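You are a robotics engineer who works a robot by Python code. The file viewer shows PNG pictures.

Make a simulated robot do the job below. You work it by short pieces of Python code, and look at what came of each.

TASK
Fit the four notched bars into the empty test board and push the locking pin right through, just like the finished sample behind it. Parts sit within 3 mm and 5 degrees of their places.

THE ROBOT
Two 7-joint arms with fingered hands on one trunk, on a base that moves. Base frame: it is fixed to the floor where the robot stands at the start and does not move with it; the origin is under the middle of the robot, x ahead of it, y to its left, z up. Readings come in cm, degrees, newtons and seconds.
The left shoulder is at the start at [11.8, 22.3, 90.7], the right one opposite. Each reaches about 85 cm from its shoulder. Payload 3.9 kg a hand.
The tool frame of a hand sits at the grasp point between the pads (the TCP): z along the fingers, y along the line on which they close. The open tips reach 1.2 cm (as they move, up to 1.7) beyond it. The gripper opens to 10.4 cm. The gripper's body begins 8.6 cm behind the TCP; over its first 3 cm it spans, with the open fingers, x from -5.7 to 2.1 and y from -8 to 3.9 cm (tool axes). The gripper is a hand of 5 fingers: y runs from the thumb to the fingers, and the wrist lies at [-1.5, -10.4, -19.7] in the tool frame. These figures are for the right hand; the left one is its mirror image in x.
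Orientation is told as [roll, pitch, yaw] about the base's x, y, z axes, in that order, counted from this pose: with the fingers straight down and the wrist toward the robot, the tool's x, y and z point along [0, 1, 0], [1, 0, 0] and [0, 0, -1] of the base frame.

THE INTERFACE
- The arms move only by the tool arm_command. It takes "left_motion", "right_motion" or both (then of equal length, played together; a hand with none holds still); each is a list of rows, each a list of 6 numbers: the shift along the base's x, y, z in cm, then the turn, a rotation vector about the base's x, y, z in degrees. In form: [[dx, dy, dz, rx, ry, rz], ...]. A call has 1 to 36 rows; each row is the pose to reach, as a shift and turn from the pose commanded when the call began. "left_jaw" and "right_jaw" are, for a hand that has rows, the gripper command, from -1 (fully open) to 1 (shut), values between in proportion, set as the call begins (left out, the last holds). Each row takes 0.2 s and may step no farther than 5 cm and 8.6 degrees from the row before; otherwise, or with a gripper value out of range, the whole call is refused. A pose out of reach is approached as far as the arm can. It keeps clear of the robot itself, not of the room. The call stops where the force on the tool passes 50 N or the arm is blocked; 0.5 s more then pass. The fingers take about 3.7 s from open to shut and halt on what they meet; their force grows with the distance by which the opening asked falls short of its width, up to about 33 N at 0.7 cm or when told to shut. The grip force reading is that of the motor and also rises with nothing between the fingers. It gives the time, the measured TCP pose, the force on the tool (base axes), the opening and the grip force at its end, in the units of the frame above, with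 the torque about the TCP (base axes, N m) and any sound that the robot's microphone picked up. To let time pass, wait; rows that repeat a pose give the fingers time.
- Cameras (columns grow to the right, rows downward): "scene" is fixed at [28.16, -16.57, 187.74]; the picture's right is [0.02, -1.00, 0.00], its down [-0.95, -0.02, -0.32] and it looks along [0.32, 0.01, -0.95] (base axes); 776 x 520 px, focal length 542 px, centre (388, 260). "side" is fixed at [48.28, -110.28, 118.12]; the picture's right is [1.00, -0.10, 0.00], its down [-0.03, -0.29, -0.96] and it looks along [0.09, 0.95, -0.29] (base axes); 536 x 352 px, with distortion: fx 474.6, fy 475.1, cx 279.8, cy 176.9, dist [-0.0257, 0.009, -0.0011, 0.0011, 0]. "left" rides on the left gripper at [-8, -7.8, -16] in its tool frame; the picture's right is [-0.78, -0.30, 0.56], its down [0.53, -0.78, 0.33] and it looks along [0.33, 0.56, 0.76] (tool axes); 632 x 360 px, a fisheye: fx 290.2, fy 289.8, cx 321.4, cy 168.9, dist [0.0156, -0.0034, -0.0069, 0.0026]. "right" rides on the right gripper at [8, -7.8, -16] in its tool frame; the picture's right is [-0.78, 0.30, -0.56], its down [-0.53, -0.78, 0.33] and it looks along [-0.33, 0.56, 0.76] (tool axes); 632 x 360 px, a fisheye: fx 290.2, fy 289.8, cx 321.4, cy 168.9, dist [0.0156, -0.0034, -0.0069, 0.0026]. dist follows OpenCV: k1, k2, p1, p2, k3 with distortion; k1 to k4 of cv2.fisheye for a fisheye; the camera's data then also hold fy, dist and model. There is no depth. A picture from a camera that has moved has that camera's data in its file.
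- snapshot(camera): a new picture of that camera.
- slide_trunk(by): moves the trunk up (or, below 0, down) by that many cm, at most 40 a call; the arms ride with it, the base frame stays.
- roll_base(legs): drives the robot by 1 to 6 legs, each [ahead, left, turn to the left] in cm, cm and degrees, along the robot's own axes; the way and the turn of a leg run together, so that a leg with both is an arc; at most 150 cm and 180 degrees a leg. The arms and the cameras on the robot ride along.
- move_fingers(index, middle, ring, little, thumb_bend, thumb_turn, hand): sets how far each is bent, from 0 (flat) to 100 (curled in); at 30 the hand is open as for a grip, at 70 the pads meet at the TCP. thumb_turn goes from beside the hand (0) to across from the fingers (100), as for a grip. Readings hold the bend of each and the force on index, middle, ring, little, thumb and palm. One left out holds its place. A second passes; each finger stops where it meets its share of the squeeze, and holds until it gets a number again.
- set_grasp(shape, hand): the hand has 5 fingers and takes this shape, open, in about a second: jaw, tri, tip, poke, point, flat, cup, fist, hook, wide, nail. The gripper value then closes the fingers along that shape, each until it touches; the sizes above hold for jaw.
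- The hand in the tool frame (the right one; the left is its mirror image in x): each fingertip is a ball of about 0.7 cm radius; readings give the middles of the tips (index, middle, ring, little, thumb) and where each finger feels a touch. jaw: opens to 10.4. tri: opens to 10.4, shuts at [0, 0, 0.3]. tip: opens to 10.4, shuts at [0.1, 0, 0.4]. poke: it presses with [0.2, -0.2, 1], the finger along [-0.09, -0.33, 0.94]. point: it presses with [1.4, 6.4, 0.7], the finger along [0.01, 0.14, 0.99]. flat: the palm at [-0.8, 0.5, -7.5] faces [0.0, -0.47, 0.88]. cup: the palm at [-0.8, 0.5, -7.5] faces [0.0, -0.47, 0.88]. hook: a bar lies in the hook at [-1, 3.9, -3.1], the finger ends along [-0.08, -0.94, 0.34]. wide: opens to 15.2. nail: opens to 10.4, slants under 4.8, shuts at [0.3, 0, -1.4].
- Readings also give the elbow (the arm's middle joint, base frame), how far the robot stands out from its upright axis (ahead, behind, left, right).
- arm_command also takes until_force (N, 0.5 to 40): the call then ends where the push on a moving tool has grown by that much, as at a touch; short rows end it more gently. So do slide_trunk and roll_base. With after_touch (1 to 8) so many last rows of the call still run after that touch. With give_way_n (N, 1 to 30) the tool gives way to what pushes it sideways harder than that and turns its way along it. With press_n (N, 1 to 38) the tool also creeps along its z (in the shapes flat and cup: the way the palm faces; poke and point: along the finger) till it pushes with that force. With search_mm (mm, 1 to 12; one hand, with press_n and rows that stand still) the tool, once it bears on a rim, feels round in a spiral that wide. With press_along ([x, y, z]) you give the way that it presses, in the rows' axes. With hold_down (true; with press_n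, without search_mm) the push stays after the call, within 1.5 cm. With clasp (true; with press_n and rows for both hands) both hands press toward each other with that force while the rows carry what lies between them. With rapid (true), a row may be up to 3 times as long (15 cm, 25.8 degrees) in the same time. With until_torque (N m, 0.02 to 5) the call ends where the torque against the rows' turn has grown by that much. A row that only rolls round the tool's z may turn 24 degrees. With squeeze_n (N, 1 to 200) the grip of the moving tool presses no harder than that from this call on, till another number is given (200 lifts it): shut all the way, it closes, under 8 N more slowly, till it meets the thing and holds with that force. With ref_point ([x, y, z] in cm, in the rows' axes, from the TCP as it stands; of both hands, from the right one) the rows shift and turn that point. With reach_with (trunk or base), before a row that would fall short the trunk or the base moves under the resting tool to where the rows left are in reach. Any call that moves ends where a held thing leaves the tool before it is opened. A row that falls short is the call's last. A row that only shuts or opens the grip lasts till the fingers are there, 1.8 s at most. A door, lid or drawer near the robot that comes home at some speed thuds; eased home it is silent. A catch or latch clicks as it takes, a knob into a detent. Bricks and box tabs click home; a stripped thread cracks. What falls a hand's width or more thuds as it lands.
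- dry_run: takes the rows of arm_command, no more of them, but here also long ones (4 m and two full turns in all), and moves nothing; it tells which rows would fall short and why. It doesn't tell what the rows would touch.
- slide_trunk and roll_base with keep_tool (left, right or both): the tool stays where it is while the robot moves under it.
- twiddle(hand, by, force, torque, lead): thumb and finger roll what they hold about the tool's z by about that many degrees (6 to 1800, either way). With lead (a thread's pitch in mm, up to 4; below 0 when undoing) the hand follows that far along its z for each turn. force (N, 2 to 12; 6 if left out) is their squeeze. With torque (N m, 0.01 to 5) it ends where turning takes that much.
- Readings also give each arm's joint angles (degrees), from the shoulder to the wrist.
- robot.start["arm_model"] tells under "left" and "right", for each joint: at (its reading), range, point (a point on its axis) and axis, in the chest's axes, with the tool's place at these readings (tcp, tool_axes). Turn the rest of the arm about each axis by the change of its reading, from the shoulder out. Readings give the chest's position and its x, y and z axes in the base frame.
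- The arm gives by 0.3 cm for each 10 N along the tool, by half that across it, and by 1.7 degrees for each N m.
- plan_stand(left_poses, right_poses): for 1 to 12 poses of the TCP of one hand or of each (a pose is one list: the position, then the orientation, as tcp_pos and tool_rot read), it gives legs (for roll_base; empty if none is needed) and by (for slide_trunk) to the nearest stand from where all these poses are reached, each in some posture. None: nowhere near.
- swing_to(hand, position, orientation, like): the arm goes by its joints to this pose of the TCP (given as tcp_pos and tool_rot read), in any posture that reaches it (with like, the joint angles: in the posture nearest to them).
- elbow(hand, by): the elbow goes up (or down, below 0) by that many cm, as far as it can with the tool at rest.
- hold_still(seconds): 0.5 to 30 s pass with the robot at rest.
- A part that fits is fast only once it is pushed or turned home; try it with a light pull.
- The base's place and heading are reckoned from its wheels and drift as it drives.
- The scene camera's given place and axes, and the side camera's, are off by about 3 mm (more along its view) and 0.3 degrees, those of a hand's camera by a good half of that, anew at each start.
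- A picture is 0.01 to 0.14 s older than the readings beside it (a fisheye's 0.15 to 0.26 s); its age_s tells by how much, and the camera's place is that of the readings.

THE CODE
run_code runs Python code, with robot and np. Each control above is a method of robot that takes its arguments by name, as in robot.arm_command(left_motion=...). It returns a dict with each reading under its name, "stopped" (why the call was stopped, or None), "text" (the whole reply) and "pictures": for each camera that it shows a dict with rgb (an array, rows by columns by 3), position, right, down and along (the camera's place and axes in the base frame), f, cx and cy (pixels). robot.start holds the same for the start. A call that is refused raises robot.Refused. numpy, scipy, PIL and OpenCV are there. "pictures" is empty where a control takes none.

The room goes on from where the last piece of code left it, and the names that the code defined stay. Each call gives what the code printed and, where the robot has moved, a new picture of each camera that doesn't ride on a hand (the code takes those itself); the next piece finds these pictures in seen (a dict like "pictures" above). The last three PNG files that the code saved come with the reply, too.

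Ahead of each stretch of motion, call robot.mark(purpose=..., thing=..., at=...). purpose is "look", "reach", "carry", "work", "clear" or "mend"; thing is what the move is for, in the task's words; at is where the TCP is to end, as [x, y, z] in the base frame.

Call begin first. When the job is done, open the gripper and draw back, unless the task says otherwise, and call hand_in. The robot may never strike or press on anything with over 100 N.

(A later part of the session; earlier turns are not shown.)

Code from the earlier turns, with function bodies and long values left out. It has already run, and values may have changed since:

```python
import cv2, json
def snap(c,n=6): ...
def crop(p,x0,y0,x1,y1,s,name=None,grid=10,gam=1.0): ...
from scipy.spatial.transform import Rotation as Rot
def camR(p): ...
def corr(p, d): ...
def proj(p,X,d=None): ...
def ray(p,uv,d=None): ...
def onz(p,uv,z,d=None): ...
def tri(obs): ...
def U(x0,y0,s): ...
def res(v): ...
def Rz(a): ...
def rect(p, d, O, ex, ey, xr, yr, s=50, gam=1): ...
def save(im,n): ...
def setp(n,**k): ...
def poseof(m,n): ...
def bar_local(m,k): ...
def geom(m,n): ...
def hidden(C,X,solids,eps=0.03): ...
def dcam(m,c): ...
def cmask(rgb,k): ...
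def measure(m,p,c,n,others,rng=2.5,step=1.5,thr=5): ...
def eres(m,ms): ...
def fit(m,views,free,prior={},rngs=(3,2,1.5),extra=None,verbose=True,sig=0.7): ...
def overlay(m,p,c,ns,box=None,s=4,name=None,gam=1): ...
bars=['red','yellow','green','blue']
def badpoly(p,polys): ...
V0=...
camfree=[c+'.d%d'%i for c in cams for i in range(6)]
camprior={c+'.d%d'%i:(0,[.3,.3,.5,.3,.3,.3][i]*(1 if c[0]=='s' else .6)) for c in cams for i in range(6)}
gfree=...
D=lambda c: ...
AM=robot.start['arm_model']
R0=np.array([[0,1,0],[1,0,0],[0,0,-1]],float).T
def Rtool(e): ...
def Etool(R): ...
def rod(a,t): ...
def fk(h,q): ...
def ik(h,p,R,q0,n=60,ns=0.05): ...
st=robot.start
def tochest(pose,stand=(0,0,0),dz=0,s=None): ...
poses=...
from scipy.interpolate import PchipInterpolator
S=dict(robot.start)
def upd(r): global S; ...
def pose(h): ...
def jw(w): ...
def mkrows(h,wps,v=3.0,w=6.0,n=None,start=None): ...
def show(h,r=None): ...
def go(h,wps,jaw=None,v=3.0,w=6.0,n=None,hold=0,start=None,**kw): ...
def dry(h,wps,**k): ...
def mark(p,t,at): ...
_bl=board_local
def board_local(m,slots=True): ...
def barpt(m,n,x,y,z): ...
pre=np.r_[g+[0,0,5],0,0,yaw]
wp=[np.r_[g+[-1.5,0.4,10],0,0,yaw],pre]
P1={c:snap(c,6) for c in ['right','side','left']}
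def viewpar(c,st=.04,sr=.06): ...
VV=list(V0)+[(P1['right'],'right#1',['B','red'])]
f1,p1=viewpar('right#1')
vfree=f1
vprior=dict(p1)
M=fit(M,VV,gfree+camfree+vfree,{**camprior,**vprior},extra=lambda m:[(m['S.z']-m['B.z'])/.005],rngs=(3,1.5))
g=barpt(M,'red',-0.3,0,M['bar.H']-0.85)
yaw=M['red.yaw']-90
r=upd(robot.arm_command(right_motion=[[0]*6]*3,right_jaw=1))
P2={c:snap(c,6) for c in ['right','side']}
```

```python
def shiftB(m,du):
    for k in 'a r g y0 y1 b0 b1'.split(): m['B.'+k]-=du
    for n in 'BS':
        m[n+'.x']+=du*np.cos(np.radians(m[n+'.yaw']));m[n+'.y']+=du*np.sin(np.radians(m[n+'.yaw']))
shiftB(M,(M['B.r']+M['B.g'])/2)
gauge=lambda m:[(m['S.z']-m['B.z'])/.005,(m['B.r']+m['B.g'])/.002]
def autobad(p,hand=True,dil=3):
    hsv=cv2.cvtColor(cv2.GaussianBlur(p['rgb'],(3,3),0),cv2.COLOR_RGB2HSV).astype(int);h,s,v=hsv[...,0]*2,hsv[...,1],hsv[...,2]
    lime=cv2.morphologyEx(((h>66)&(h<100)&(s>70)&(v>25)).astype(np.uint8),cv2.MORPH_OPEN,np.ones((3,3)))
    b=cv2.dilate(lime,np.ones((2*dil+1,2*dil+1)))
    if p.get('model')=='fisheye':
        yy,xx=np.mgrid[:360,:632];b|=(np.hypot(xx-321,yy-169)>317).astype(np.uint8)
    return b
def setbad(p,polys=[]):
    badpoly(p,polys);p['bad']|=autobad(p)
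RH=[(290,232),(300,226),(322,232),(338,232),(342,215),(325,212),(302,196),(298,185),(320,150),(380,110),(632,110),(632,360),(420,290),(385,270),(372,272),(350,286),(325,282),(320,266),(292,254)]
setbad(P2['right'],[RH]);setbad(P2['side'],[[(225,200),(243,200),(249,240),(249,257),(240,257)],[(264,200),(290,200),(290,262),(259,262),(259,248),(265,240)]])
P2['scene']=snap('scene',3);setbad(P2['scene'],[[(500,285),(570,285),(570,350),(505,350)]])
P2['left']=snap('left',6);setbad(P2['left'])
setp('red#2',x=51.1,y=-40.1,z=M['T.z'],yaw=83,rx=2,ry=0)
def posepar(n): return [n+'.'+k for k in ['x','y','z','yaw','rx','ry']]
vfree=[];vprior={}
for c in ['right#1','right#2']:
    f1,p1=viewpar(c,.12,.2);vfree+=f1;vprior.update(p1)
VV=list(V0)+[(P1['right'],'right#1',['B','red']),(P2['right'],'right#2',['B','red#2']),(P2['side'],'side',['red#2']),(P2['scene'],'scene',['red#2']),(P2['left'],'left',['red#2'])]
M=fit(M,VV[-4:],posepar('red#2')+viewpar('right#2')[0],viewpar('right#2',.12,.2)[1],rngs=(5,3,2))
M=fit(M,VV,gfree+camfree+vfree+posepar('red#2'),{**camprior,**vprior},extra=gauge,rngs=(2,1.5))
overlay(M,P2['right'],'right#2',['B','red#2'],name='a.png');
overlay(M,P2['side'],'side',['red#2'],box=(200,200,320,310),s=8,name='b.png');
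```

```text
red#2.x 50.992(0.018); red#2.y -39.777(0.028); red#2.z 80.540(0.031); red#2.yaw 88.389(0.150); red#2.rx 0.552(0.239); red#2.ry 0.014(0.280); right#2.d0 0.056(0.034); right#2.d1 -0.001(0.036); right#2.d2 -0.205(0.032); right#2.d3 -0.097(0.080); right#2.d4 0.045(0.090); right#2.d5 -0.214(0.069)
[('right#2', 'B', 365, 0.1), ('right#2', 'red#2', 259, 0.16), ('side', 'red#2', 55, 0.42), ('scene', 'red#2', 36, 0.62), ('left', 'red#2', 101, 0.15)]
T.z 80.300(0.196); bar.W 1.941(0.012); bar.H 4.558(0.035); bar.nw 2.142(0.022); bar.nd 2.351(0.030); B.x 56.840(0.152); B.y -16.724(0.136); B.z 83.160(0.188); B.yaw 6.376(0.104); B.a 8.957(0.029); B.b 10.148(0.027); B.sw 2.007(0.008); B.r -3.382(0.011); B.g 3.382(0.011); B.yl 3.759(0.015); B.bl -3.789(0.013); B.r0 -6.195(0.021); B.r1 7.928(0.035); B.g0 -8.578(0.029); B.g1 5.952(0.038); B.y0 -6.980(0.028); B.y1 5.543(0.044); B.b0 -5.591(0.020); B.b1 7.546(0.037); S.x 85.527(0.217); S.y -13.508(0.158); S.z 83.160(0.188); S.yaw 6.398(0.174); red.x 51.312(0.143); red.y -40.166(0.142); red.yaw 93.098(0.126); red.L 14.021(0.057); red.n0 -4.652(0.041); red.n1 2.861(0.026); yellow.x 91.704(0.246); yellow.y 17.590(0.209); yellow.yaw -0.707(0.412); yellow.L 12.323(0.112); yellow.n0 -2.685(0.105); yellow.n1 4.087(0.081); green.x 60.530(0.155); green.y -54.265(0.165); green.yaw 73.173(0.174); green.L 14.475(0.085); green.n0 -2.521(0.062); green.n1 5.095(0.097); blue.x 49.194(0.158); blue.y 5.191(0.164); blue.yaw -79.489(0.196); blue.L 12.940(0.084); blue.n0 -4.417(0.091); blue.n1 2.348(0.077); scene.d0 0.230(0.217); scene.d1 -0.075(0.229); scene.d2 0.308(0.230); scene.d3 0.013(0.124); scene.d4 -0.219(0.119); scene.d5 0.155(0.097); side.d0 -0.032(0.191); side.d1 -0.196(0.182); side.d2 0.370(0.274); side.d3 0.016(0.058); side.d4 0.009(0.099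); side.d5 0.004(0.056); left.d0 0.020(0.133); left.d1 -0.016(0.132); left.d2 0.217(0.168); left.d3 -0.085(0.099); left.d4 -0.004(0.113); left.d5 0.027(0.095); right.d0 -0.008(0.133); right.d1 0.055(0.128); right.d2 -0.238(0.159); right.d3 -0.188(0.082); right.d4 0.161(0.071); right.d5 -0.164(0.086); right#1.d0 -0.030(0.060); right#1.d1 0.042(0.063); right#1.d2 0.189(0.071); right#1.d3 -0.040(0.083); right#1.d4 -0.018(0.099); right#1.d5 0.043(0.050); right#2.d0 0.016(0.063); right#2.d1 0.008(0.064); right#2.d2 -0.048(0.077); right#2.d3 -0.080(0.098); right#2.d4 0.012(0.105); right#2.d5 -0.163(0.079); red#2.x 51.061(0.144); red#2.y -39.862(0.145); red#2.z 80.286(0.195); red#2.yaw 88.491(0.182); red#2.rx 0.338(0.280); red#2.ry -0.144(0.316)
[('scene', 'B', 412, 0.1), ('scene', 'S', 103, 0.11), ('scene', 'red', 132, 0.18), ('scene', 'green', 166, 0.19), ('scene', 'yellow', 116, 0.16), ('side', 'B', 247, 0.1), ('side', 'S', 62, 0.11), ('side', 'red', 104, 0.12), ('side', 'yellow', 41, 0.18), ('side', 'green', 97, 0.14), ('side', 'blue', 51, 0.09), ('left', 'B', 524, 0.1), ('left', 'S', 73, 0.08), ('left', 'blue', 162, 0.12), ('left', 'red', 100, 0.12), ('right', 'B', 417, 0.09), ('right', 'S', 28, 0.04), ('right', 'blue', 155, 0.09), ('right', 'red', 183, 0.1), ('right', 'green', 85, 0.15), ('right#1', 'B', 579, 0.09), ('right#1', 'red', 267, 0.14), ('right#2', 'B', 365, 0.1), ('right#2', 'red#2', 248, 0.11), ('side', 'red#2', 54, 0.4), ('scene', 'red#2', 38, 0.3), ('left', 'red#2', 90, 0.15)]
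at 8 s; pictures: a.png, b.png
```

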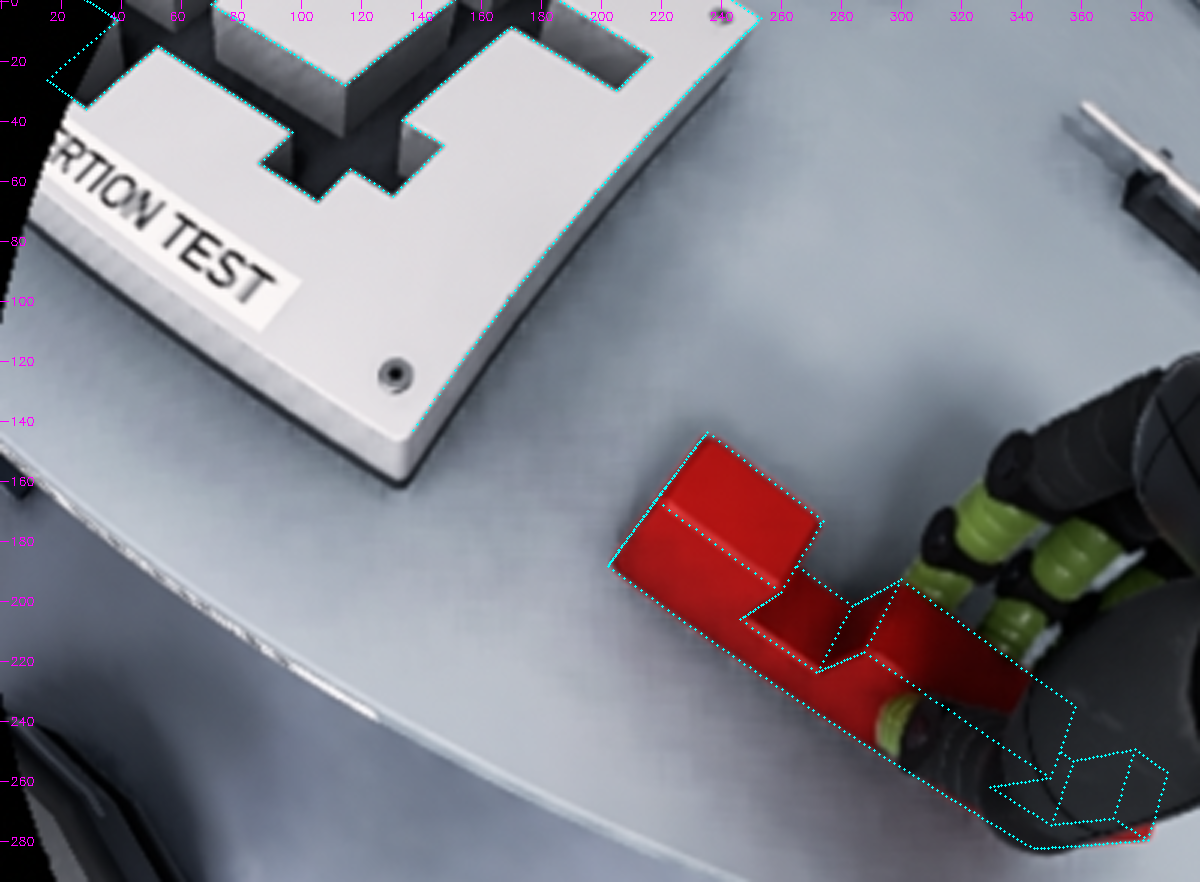

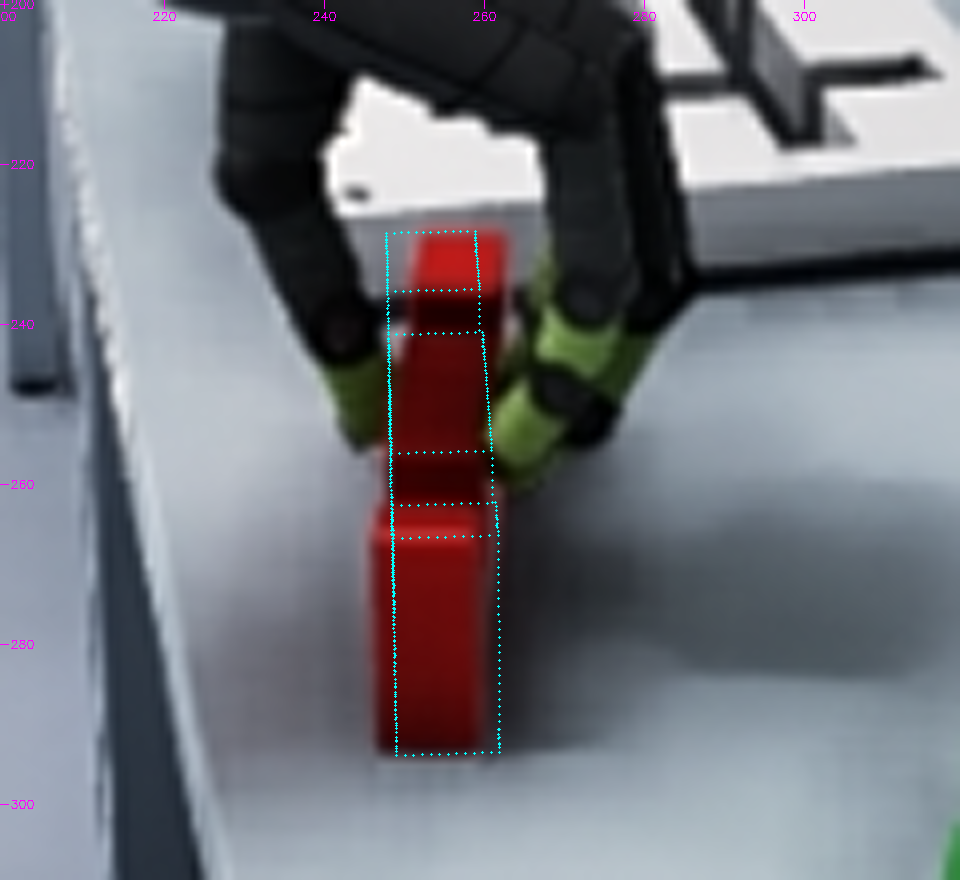

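```python
r=upd(robot.hold_still(seconds=0.5));show('right');print(S['right_fingertips'],S['right_bend'],S.get('right_touch'))
P3={c:snap(c,6) for c in ['right','side','left','scene']}
print({c:P3[c]['age_s'] for c in P3})
overlay(M,P3['right'],'right#2',['B','red#2'],name='a.png');
overlay(M,P3['side'],'side',['red#2'],box=(200,200,320,310),s=8,name='b.png');
```

```text
stopped: None | t 8.1 | pos [51.23, -40.29, 84.26] rot [0.0, 0.1, 3.4] F [0.0, -0.8, 0.8] T [0.04, -0.01, 0.02] w 1.04 gf 33.2 ff [18.4, 10.1, 2.3, 0.0, 31.0, 0.0]
[[0.36, 1.5, 0.46], [-1.08, 1.24, 0.39], [-2.66, 0.87, -0.01], [-4.29, 0.9, -1.16], [0.31, -1.41, 0.29]] [64.0, 67.0, 70.0, 70.0, 64.0, 100.0] [[0.5, 1.13, 0.35], [-0.84, 0.81, 0.39], [-2.63, 0.33, 0.0], None, [0.12, -1.01, 0.28]]
{'right': 0.203, 'side': 0.091, 'left': 0.244, 'scene': 0.058}
at 8 s; pictures: scene, side, a.png, b.png
```

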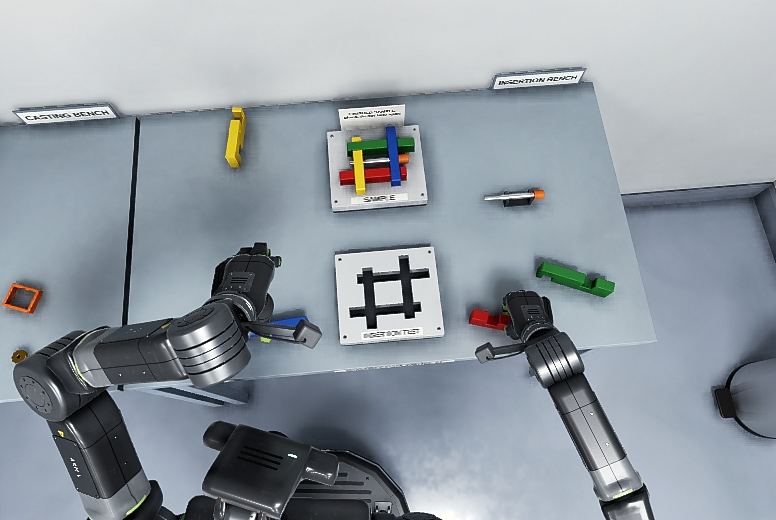

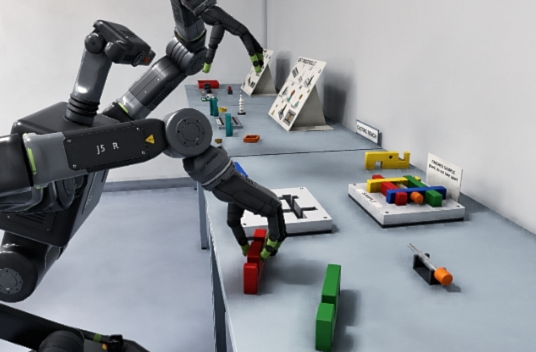

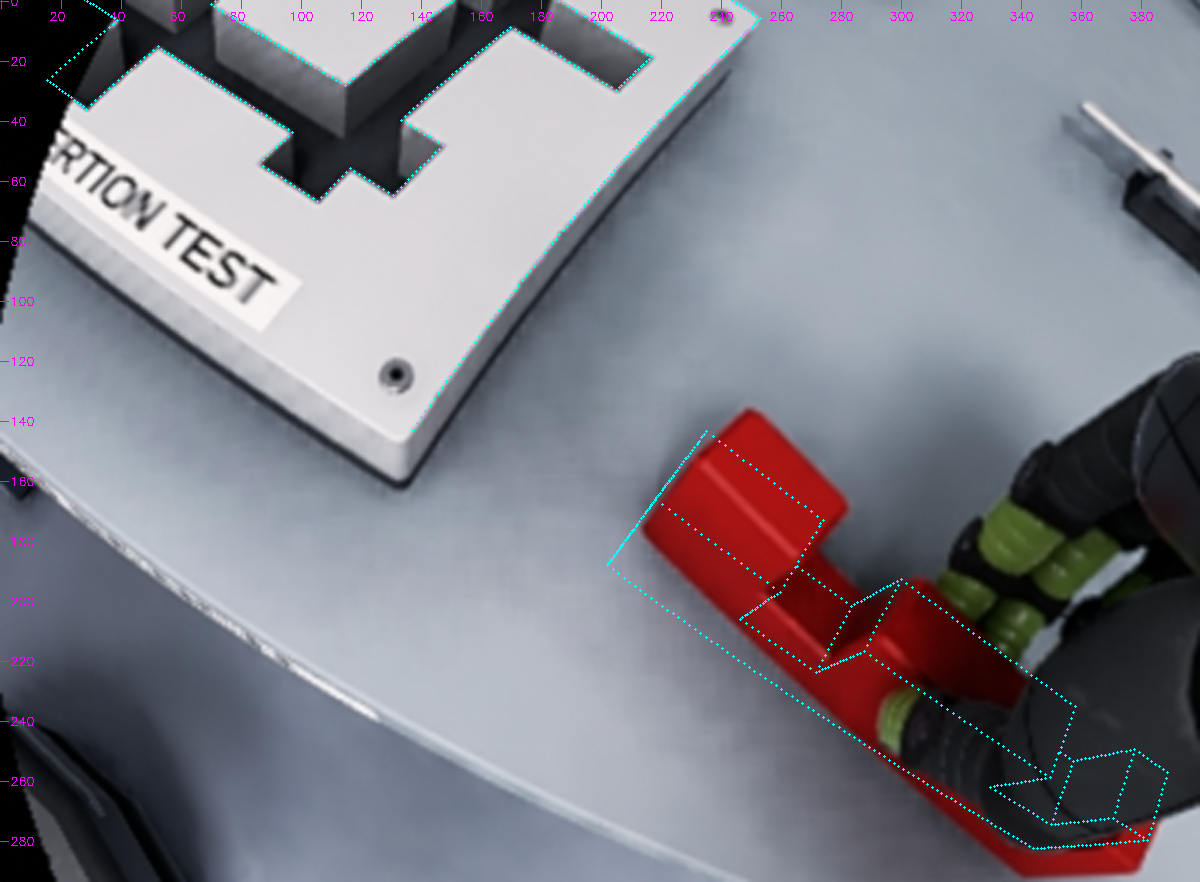

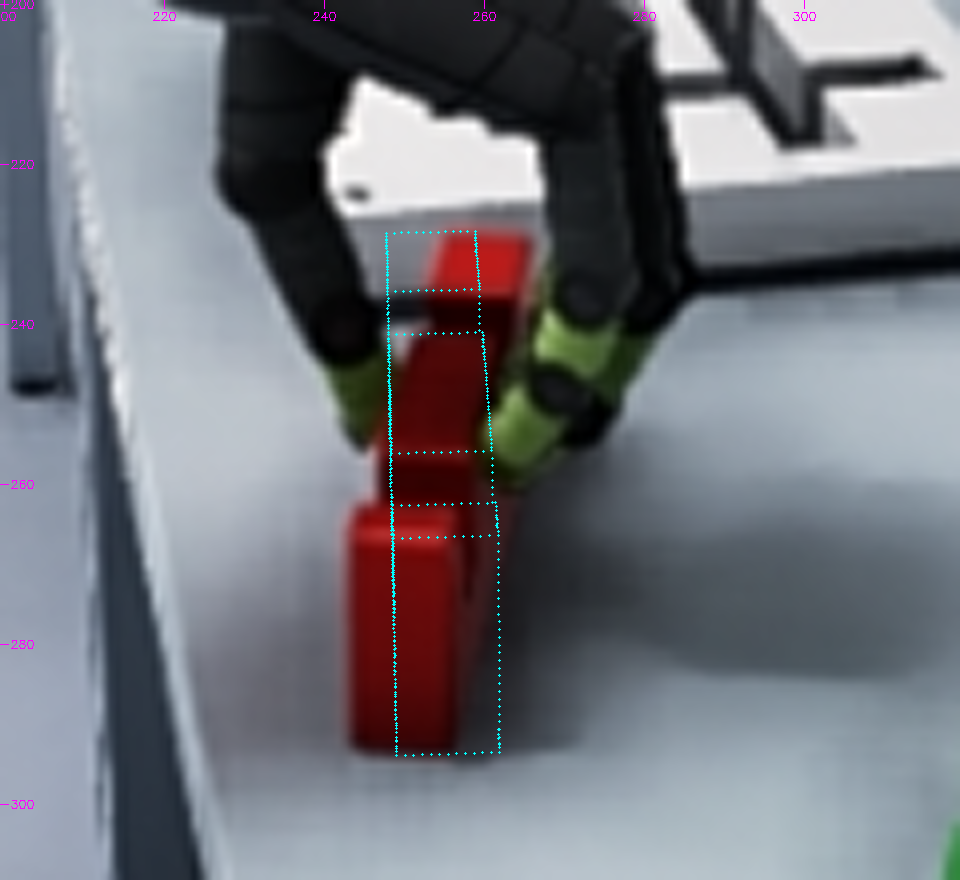

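```python
RH3=[(290,232),(300,225),(322,230),(338,230),(342,215),(325,212),(310,196),(308,185),(320,150),(380,110),(632,110),(632,360),(420,290),(390,268),(380,276),(350,286),(325,280),(318,266),(292,254)]
setbad(P3['right'],[RH3]);setbad(P3['side'],[[(225,200),(243,200),(250,240),(249,257),(240,257)],[(266,200),(290,200),(290,262),(259,262),(259,248),(265,240)]]);setbad(P3['scene'],[[(500,285),(570,285),(570,350),(505,350)]]);setbad(P3['left'])
setp('red#2',x=51.1,y=-39.9,z=M['T.z'],yaw=80,rx=1,ry=0)
VV=list(V0)+[(P1['right'],'right#1',['B','red']),(P3['right'],'right#2',['B','red#2']),(P3['side'],'side',['red#2']),(P3['scene'],'scene',['red#2']),(P3['left'],'left',['red#2'])]
M=fit(M,VV[-4:],posepar('red#2'),rngs=(6,4,3,2))
M=fit(M,VV,gfree+camfree+vfree+posepar('red#2'),{**camprior,**vprior},extra=gauge,rngs=(2,1.5))
overlay(M,P3['right'],'right#2',['B','red#2'],name='a.png');
overlay(M,P3['side'],'side',['red#2'],box=(200,200,320,310),s=8,name='b.png');
def target(m,k,dz=0):
    R,t=poseof(m,'B')
    c={'red':(m['B.r'],(m['B.r0']+m['B.r1'])/2,90),'green':(m['B.g'],(m['B.g0']+m['B.g1'])/2,90),'yellow':((m['B.y0']+m['B.y1'])/2,m['B.yl'],0),'blue':((m['B.b0']+m['B.b1'])/2,m['B.bl'],0)}[k]
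    return R@Rz(c[2]),R@np.array([c[0],c[1],dz])+t
def toolfor(cur,obj,tgt):
    dR=tgt[0]@obj[0].T
    return np.r_[dR@(cur[:3]-obj[1])+tgt[1],Etool(dR@Rtool(cur[3:]))]
def relerr(m,n):
    Rt,tt=target(m,n.split('#')[0]);R,t=poseof(m,n)
    return np.r_[Rt.T@(t-tt),Rot.from_matrix(Rt.T@R).as_rotvec(degrees=True)]
hov=toolfor(pose('right'),poseof(M,'red#2'),target(M,'red',0.8));print(hov)
```

```text
red#2.x 51.193(0.009); red#2.y -40.060(0.011); red#2.z 80.286(0.017); red#2.yaw 79.481(0.088); red#2.rx 0.636(0.182); red#2.ry 0.126(0.161)
[('right#2', 'B', 365, 0.3), ('right#2', 'red#2', 348, 0.12), ('side', 'red#2', 80, 0.22), ('scene', 'red#2', 63, 0.24), ('left', 'red#2', 102, 0.21)]
T.z 80.306(0.195); bar.W 1.942(0.012); bar.H 4.545(0.032); bar.nw 2.139(0.022); bar.nd 2.342(0.030); B.x 56.840(0.151); B.y -16.718(0.136); B.z 83.155(0.187); B.yaw 6.399(0.104); B.a 8.956(0.029); B.b 10.147(0.027); B.sw 2.007(0.008); B.r -3.380(0.011); B.g 3.380(0.011); B.yl 3.758(0.015); B.bl -3.791(0.013); B.r0 -6.198(0.021); B.r1 7.927(0.034); B.g0 -8.586(0.029); B.g1 5.948(0.038); B.y0 -6.978(0.028); B.y1 5.543(0.045); B.b0 -5.586(0.020); B.b1 7.542(0.037); S.x 85.532(0.217); S.y -13.501(0.158); S.z 83.155(0.188); S.yaw 6.398(0.175); red.x 51.309(0.143); red.y -40.167(0.141); red.yaw 93.076(0.125); red.L 14.053(0.053); red.n0 -4.632(0.038); red.n1 2.873(0.021); yellow.x 91.715(0.245); yellow.y 17.595(0.209); yellow.yaw -0.735(0.407); yellow.L 12.338(0.111); yellow.n0 -2.683(0.107); yellow.n1 4.083(0.079); green.x 60.524(0.155); green.y -54.254(0.165); green.yaw 73.157(0.174); green.L 14.481(0.085); green.n0 -2.518(0.062); green.n1 5.092(0.100); blue.x 49.195(0.157); blue.y 5.196(0.164); blue.yaw -79.494(0.197); blue.L 12.940(0.084); blue.n0 -4.421(0.094); blue.n1 2.353(0.076); scene.d0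 0.231(0.216); scene.d1 -0.060(0.227); scene.d2 0.311(0.230); scene.d3 0.006(0.122); scene.d4 -0.216(0.118); scene.d5 0.153(0.096); side.d0 -0.066(0.191); side.d1 -0.198(0.181); side.d2 0.335(0.272); side.d3 0.017(0.057); side.d4 -0.008(0.099); side.d5 0.012(0.055); left.d0 0.026(0.133); left.d1 -0.016(0.132); left.d2 0.223(0.168); left.d3 -0.082(0.099); left.d4 0.003(0.112); left.d5 0.022(0.094); right.d0 -0.001(0.133); right.d1 0.035(0.128); right.d2 -0.221(0.159); right.d3 -0.173(0.081); right.d4 0.181(0.071); right.d5 -0.155(0.086); right#1.d0 -0.047(0.060); right#1.d1 0.064(0.063); right#1.d2 0.186(0.071); right#1.d3 -0.065(0.082); right#1.d4 -0.029(0.099); right#1.d5 0.022(0.049); right#2.d0 0.026(0.063); right#2.d1 -0.046(0.063); right#2.d2 -0.040(0.077); right#2.d3 -0.077(0.095); right#2.d4 0.093(0.104); right#2.d5 -0.036(0.070); red#2.x 51.241(0.143); red#2.y -40.018(0.143); red#2.z 80.293(0.193); red#2.yaw 79.718(0.151); red#2.rx 0.690(0.269); red#2.ry -0.110(0.223)
[('scene', 'B', 414, 0.1), ('scene', 'S', 103, 0.11), ('scene', 'red', 132, 0.18), ('scene', 'green', 167, 0.2), ('scene', 'yellow', 116, 0.15), ('side', 'B', 249, 0.1), ('side', 'S', 62, 0.13), ('side', 'red', 105, 0.08), ('side', 'yellow', 41, 0.22), ('side', 'green', 97, 0.16), ('side', 'blue', 51, 0.1), ('left', 'B', 524, 0.1), ('left', 'S', 73, 0.08), ('left', 'blue', 162, 0.12), ('left', 'red', 100, 0.12), ('right', 'B', 418, 0.09), ('right', 'S', 27, 0.03), ('right', 'blue', 155, 0.09), ('right', 'red', 183, 0.11), ('right', 'green', 85, 0.13), ('right#1', 'B', 579, 0.09), ('right#1', 'red', 268, 0.13), ('right#2', 'B', 366, 0.09), ('right#2', 'red#2', 333, 0.1), ('side', 'red#2', 82, 0.14), ('scene', 'red#2', 62, 0.19), ('left', 'red#2', 103, 0.17)]
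[ 53.4  -16.5   87.92  -0.27  -0.54  20.08]
at 8 s; pictures: a.png, b.png
```

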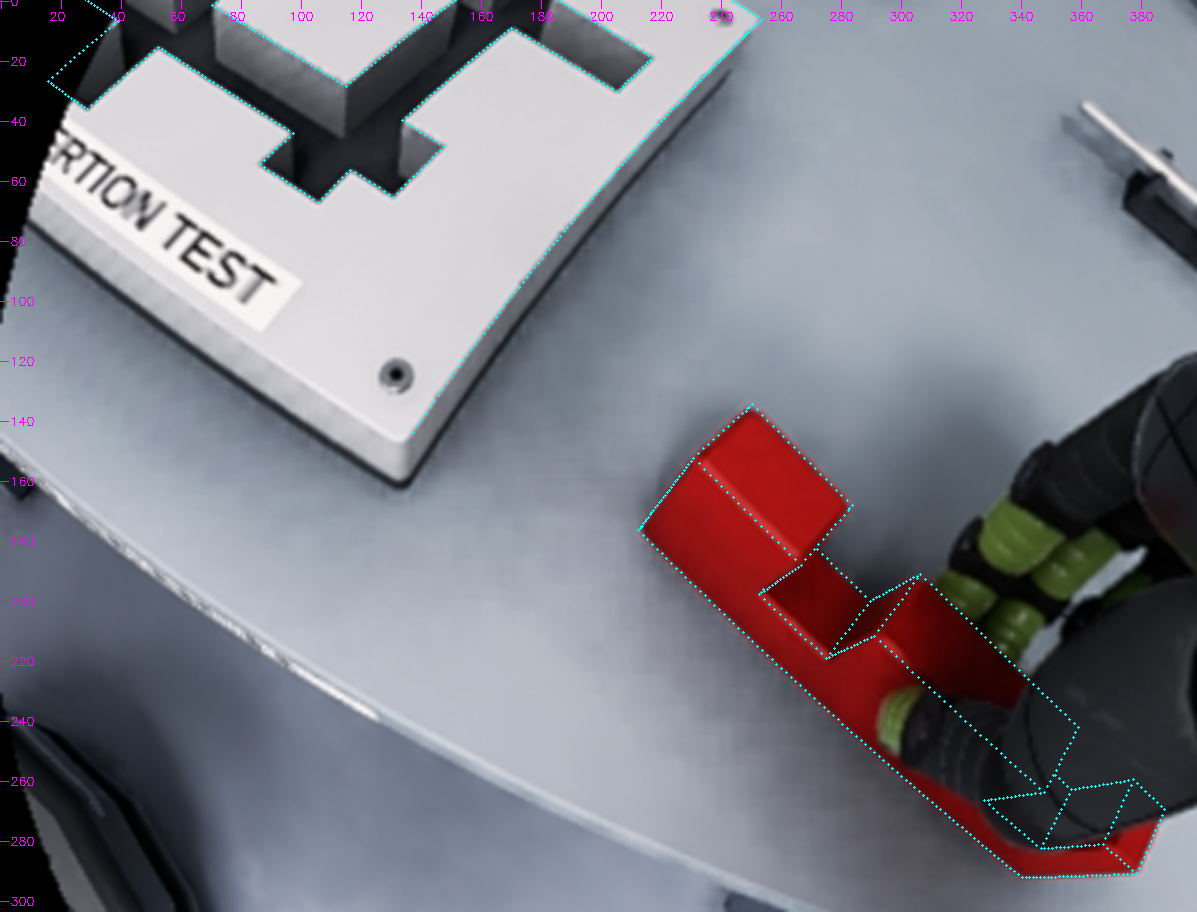

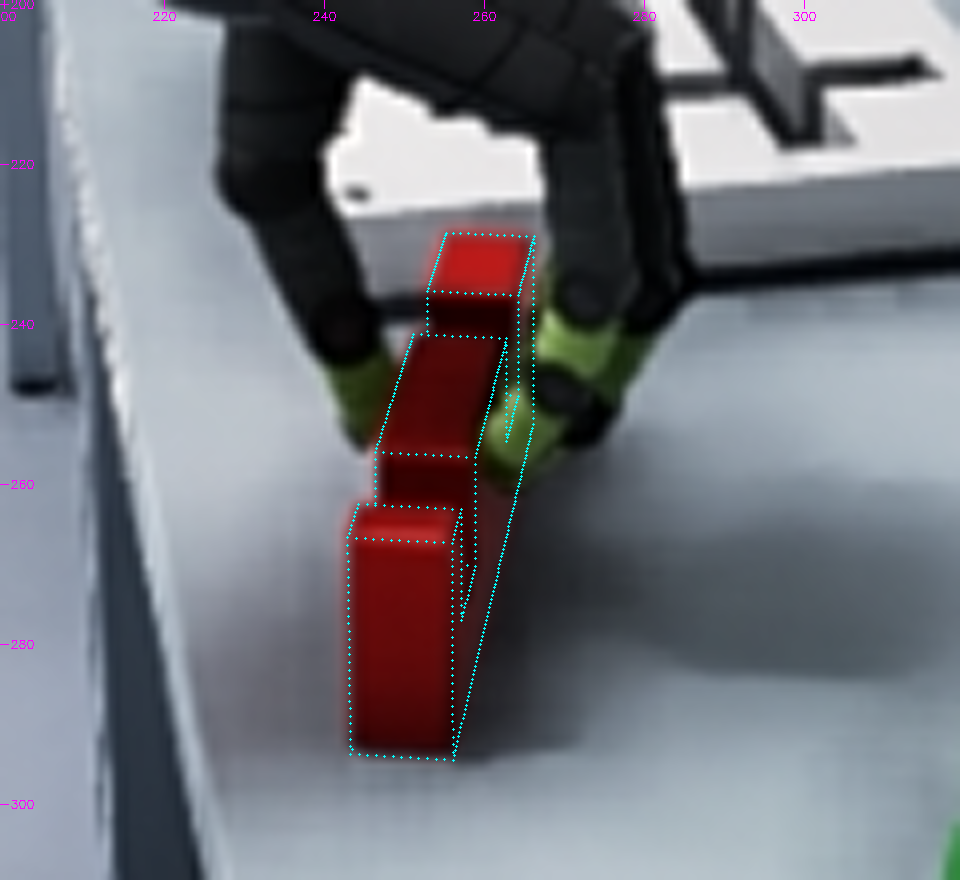

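```python
c0=pose('right');obj0=poseof(M,'red#2')
def carried(c0,obj0,c1):
    dR=Rtool(c1[3:])@Rtool(c0[3:]).T;return dR@obj0[0],dR@(obj0[1]-c0[:3])+c1[:3]
def setpose(n,Rt):
    e=Rot.from_matrix(Rt[0]).as_euler('xyz',degrees=True);setp(n,x=Rt[1][0],y=Rt[1][1],z=Rt[1][2],rx=e[0],ry=e[1],yaw=e[2])
wp=[c0+[0,0.2,3.5,0,0,0],np.r_[51.6,-36.5,90.3,0,0,7],np.r_[53.1,-20,90,hov[3:]],hov]
print(dry('right',wp,v=2.5))
mark('carry','red bar',hov-[0,0,2.8,0,0,0])
r=go('right',wp,v=2.5,hold=1);print(S['right_touch'])
P4={c:snap(c,6) for c in ['right','side','left','scene']}
setpose('red#3',carried(c0,obj0,pose('right')))
overlay(M,P4['right'],'right',['B','red#3'],name='a.png');
overlay(M,P4['side'],'side',['B','red#3'],name='b.png');
overlay(M,P4['left'],'left',['B','red#3'],name='c.png');
```

```text
every row is in reach
right fingertips at the last pose, as now bent (base frame): [[54.7, -15.6, 87.5], [54.9, -17.1, 87.5], [55.1, -18.7, 87.9], [55.7, -20.2, 89.2], [52.0, -16.7, 87.6]]
stopped: None | t 12.2 | pos [53.54, -16.49, 87.96] rot [-0.4, -0.3, 20.0] F [0.0, -0.8, -1.2] T [-0.02, 0.03, -0.03] w 0.99 gf 33.0 ff [16.3, 9.9, 2.9, 0.1, 29.2, 0.1]
[[0.45, 1.01, 0.35], [-0.88, 0.8, 0.37], [-2.66, 0.64, 0.06], None, [-0.35, -1.13, 0.33]]
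at 12 s; pictures: scene, side, a.png, b.png, c.png
```

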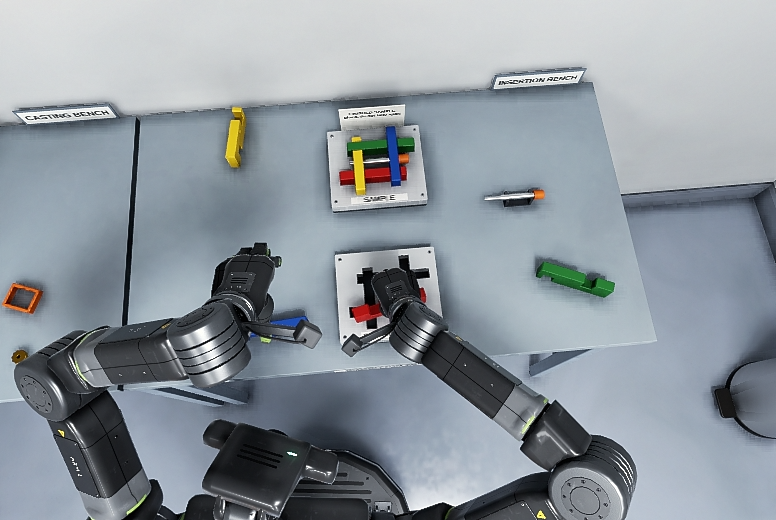

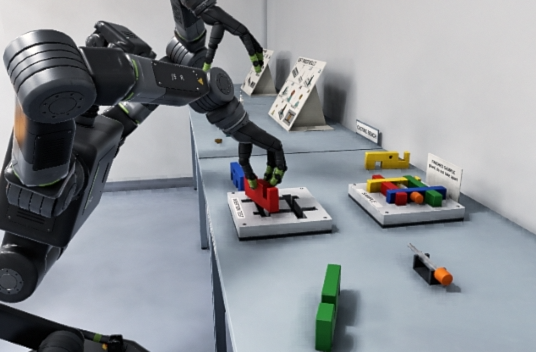

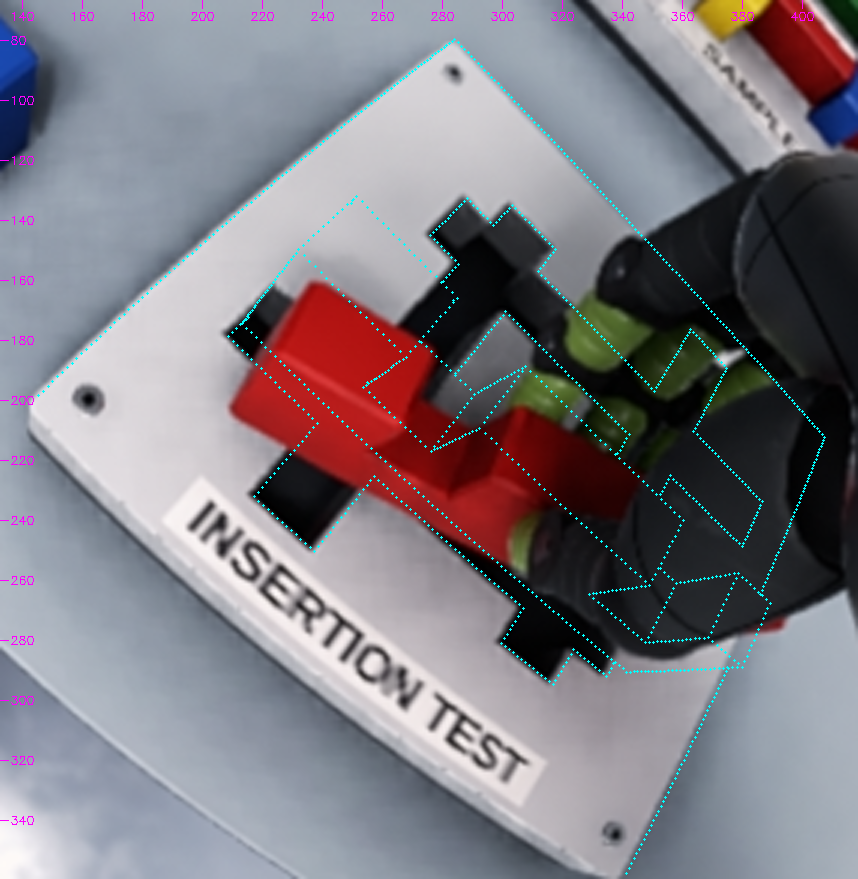

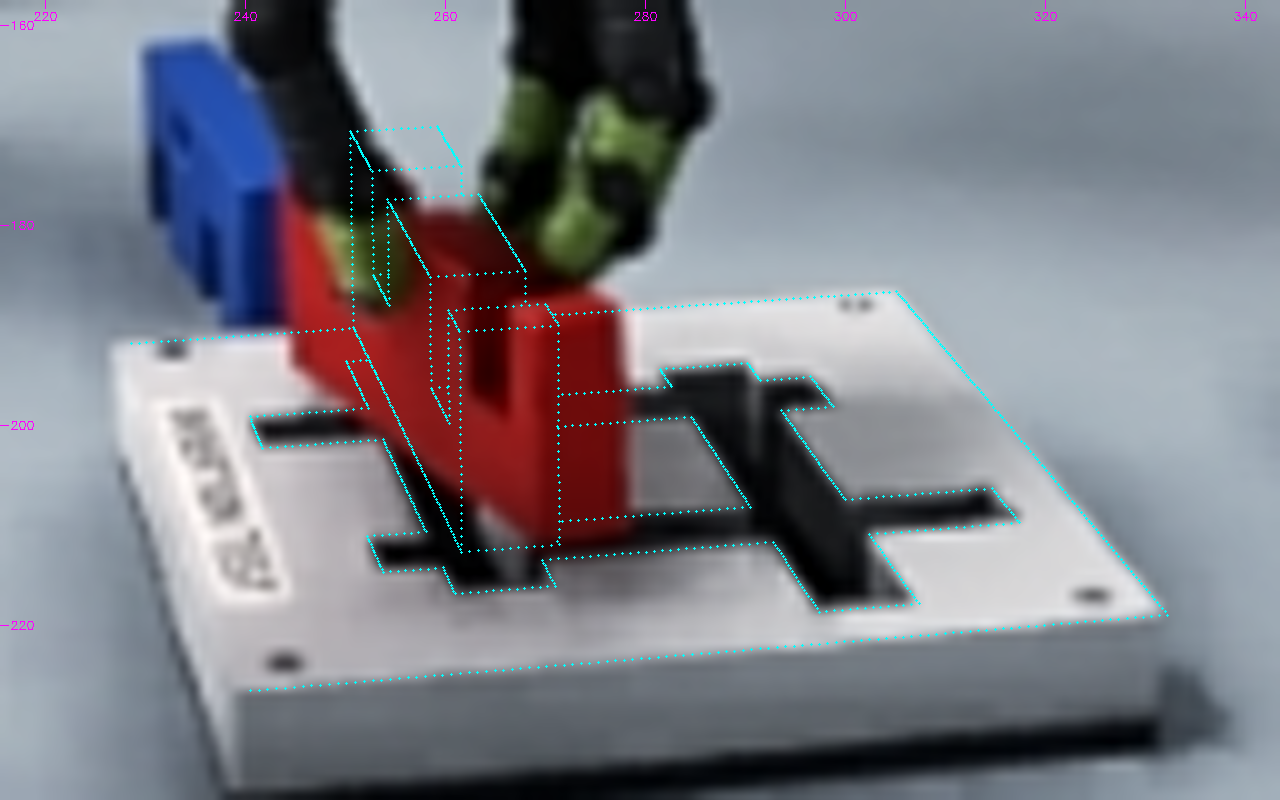

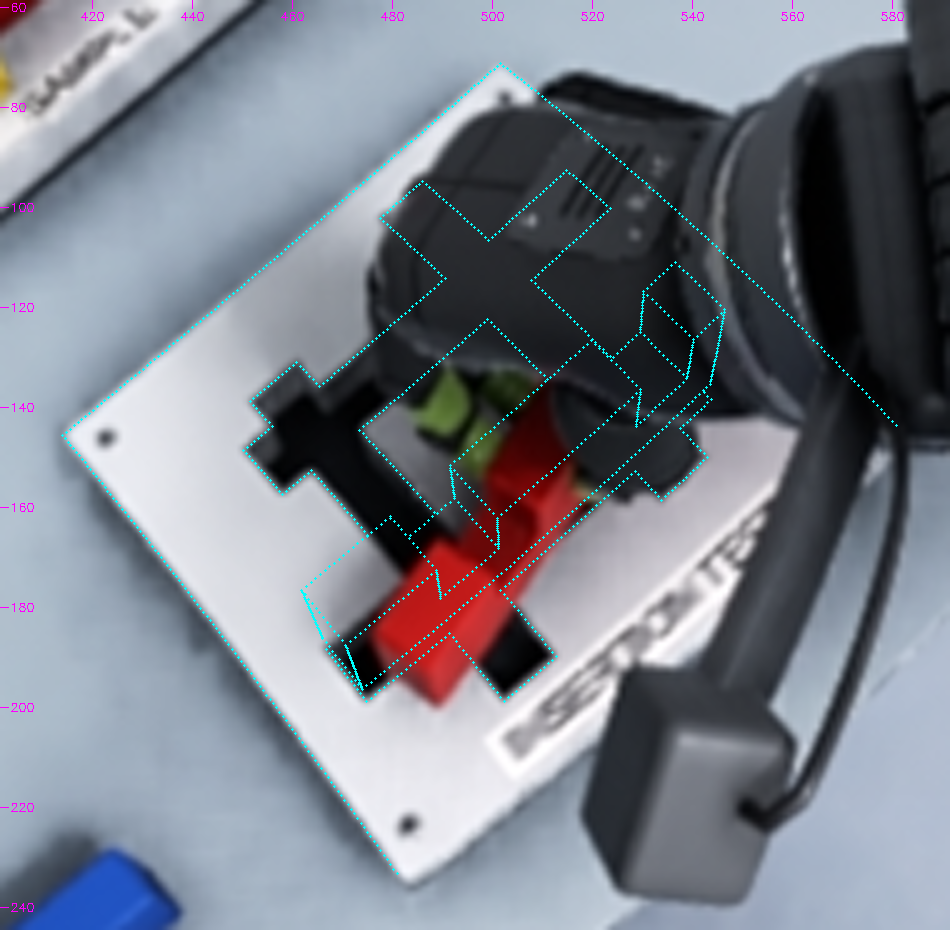

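```python
print(r['text'])
RH4=[(300,235),(310,231),(338,235),(342,225),(328,214),(304,198),(302,188),(320,150),(380,110),(632,110),(632,360),(420,290),(392,268),(378,278),(350,288),(325,280),(302,260)]
setbad(P4['right'],[RH4]);setbad(P4['side'],[[(236,160),(262,160),(258,178),(257,190),(248,190),(245,176)],[(262,160),(290,160),(285,186),(268,186),(262,178)]]);setbad(P4['scene'],[[(370,265),(420,265),(420,300),(460,310),(460,350),(340,350),(340,335),(383,325),(383,303),(370,295)]]);setbad(P4['left'],[[(472,110),(490,78),(520,70),(600,60),(600,170),(560,245),(515,245),(515,190),(545,160),(515,162),(510,138),(497,157),(480,140)]])
setp('red#3',x=53.3,y=-16.3,z=83.9,yaw=110,rx=0,ry=5)
V4=[(P4['right'],'right#3',['B','red#3']),(P4['side'],'side',['red#3'],['B']),(P4['scene'],'scene',['red#3']),(P4['left'],'left#3',['B','red#3'])]
def fitobj(n,V,rngs=(6,4,3,2,1.5),st=.15,sr=.3):
    global M
    fr=posepar(n) if n else [];pr={}
    for v in V:
        if '#' in v[1]: a,b=viewpar(v[1],st,sr);fr+=a;pr.update(b)
    M=fit(M,V,fr,pr,rngs=rngs)
    if n and n.split('#')[0] in bars: print('relative to slot (along, across, up, roll, pitch, yaw):',relerr(M,n))
fitobj('red#3',V4,rngs=(8,6,4,3,2,1.5))
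overlay(M,P4['right'],'right#3',['B','red#3'],name='a.png');
overlay(M,P4['side'],'side',['B','red#3'],name='b.png');
overlay(M,P4['left'],'left#3',['B','red#3'],name='c.png');
```

```text
clock: 12.2
left_tcp_pos: [48.22, 0.98, 109.95]
left_tool_rot: [0.1, 0.1, 0.0]
left_wrist_force: [0.6, -0.3, -0.2]
left_ft_torque: [0.01, 0.01, 0.0]
left_grip_width: 10.39
left_grip_force: 0.2
left_shape: jaw
left_bend: [30.0, 30.0, 30.0, 30.0, 30.0, 97.0]
left_finger forces: [0.0, 0.0, 0.1, 0.1, 0.0, 0.0]
left_fingertips: [[-0.61, 5.75, 0.33], [1.07, 5.9, 0.35], [2.83, 6.05, -0.01], [4.3, 5.66, -1.92], [0.02, -5.88, 0.27]]
left_joint angles: [153.1, 11.8, -65.5, 79.9, 89.0, -115.5, 68.6]
left_elbow: [35.68, 27.25, 112.39]
right_tcp_pos: [53.54, -16.49, 87.96]
right_tool_rot: [-0.4, -0.3, 20.0]
right_wrist_force: [0.0, -0.8, -1.2]
right_ft_torque: [-0.02, 0.03, -0.03]
right_grip_width: 0.99
right_grip_force: 33.0
right_shape: jaw
right_bend: [65.0, 66.0, 68.0, 70.0, 63.0, 100.0]
right_finger forces: [16.3, 9.9, 2.9, 0.1, 29.2, 0.1]
right_fingertips: [[0.42, 1.25, 0.37], [-1.08, 1.24, 0.39], [-2.82, 1.07, -0.1], [-4.29, 0.9, -1.16], [-0.38, -1.65, 0.25]]
right_touch: [[0.45, 1.01, 0.35], [-0.88, 0.8, 0.37], [-2.66, 0.64, 0.06], -, [-0.35, -1.13, 0.33]]
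right_joint angles: [-2.7, 137.1, 43.9, 117.3, 105.6, -48.4, 42.9]
right_elbow: [23.64, -43.41, 112.46]
right joints allow a turn about the tool's z of: [60.0, -120.0]
trunk travel left (down, up): [-5.8, 33.3]
robot x, y, heading: [0.09, 0.12, -0.1]
stands out: [59.1, 45.5, 34.6, 51.5]
chest position: [8.37, -0.11, 92.09]
chest axes: [[0.9226, 0.0004, -0.3859], [0.0, 1.0, 0.001], [0.3859, -0.001, 0.9226]]
red#3.x 53.499(0.024); red#3.y -17.228(0.033); red#3.z 83.861(0.050); red#3.yaw 109.511(0.194); red#3.rx 1.664(0.268); red#3.ry 3.461(0.454); right#3.d0 0.122(0.065); right#3.d1 0.004(0.039); right#3.d2 -0.042(0.018); right#3.d3 0.032(0.088); right#3.d4 -0.009(0.142); right#3.d5 0.027(0.070); left#3.d0 -0.018(0.116); left#3.d1 -0.019(0.113); left#3.d2 0.067(0.082); left#3.d3 0.053(0.130); left#3.d4 -0.047(0.149); left#3.d5 0.035(0.120)
[('right#3', 'B', 381, 0.1), ('right#3', 'red#3', 236, 0.29), ('side', 'red#3', 74, 0.32), ('scene', 'red#3', 58, 0.47), ('left#3', 'B', 219, 0.1), ('left#3', 'red#3', 110, 0.17)]
relative to slot (along, across, up, roll, pitch, yaw): [-1.   -0.    0.71  1.26  3.64 13.06]
at 12 s; pictures: a.png, b.png, c.png
```

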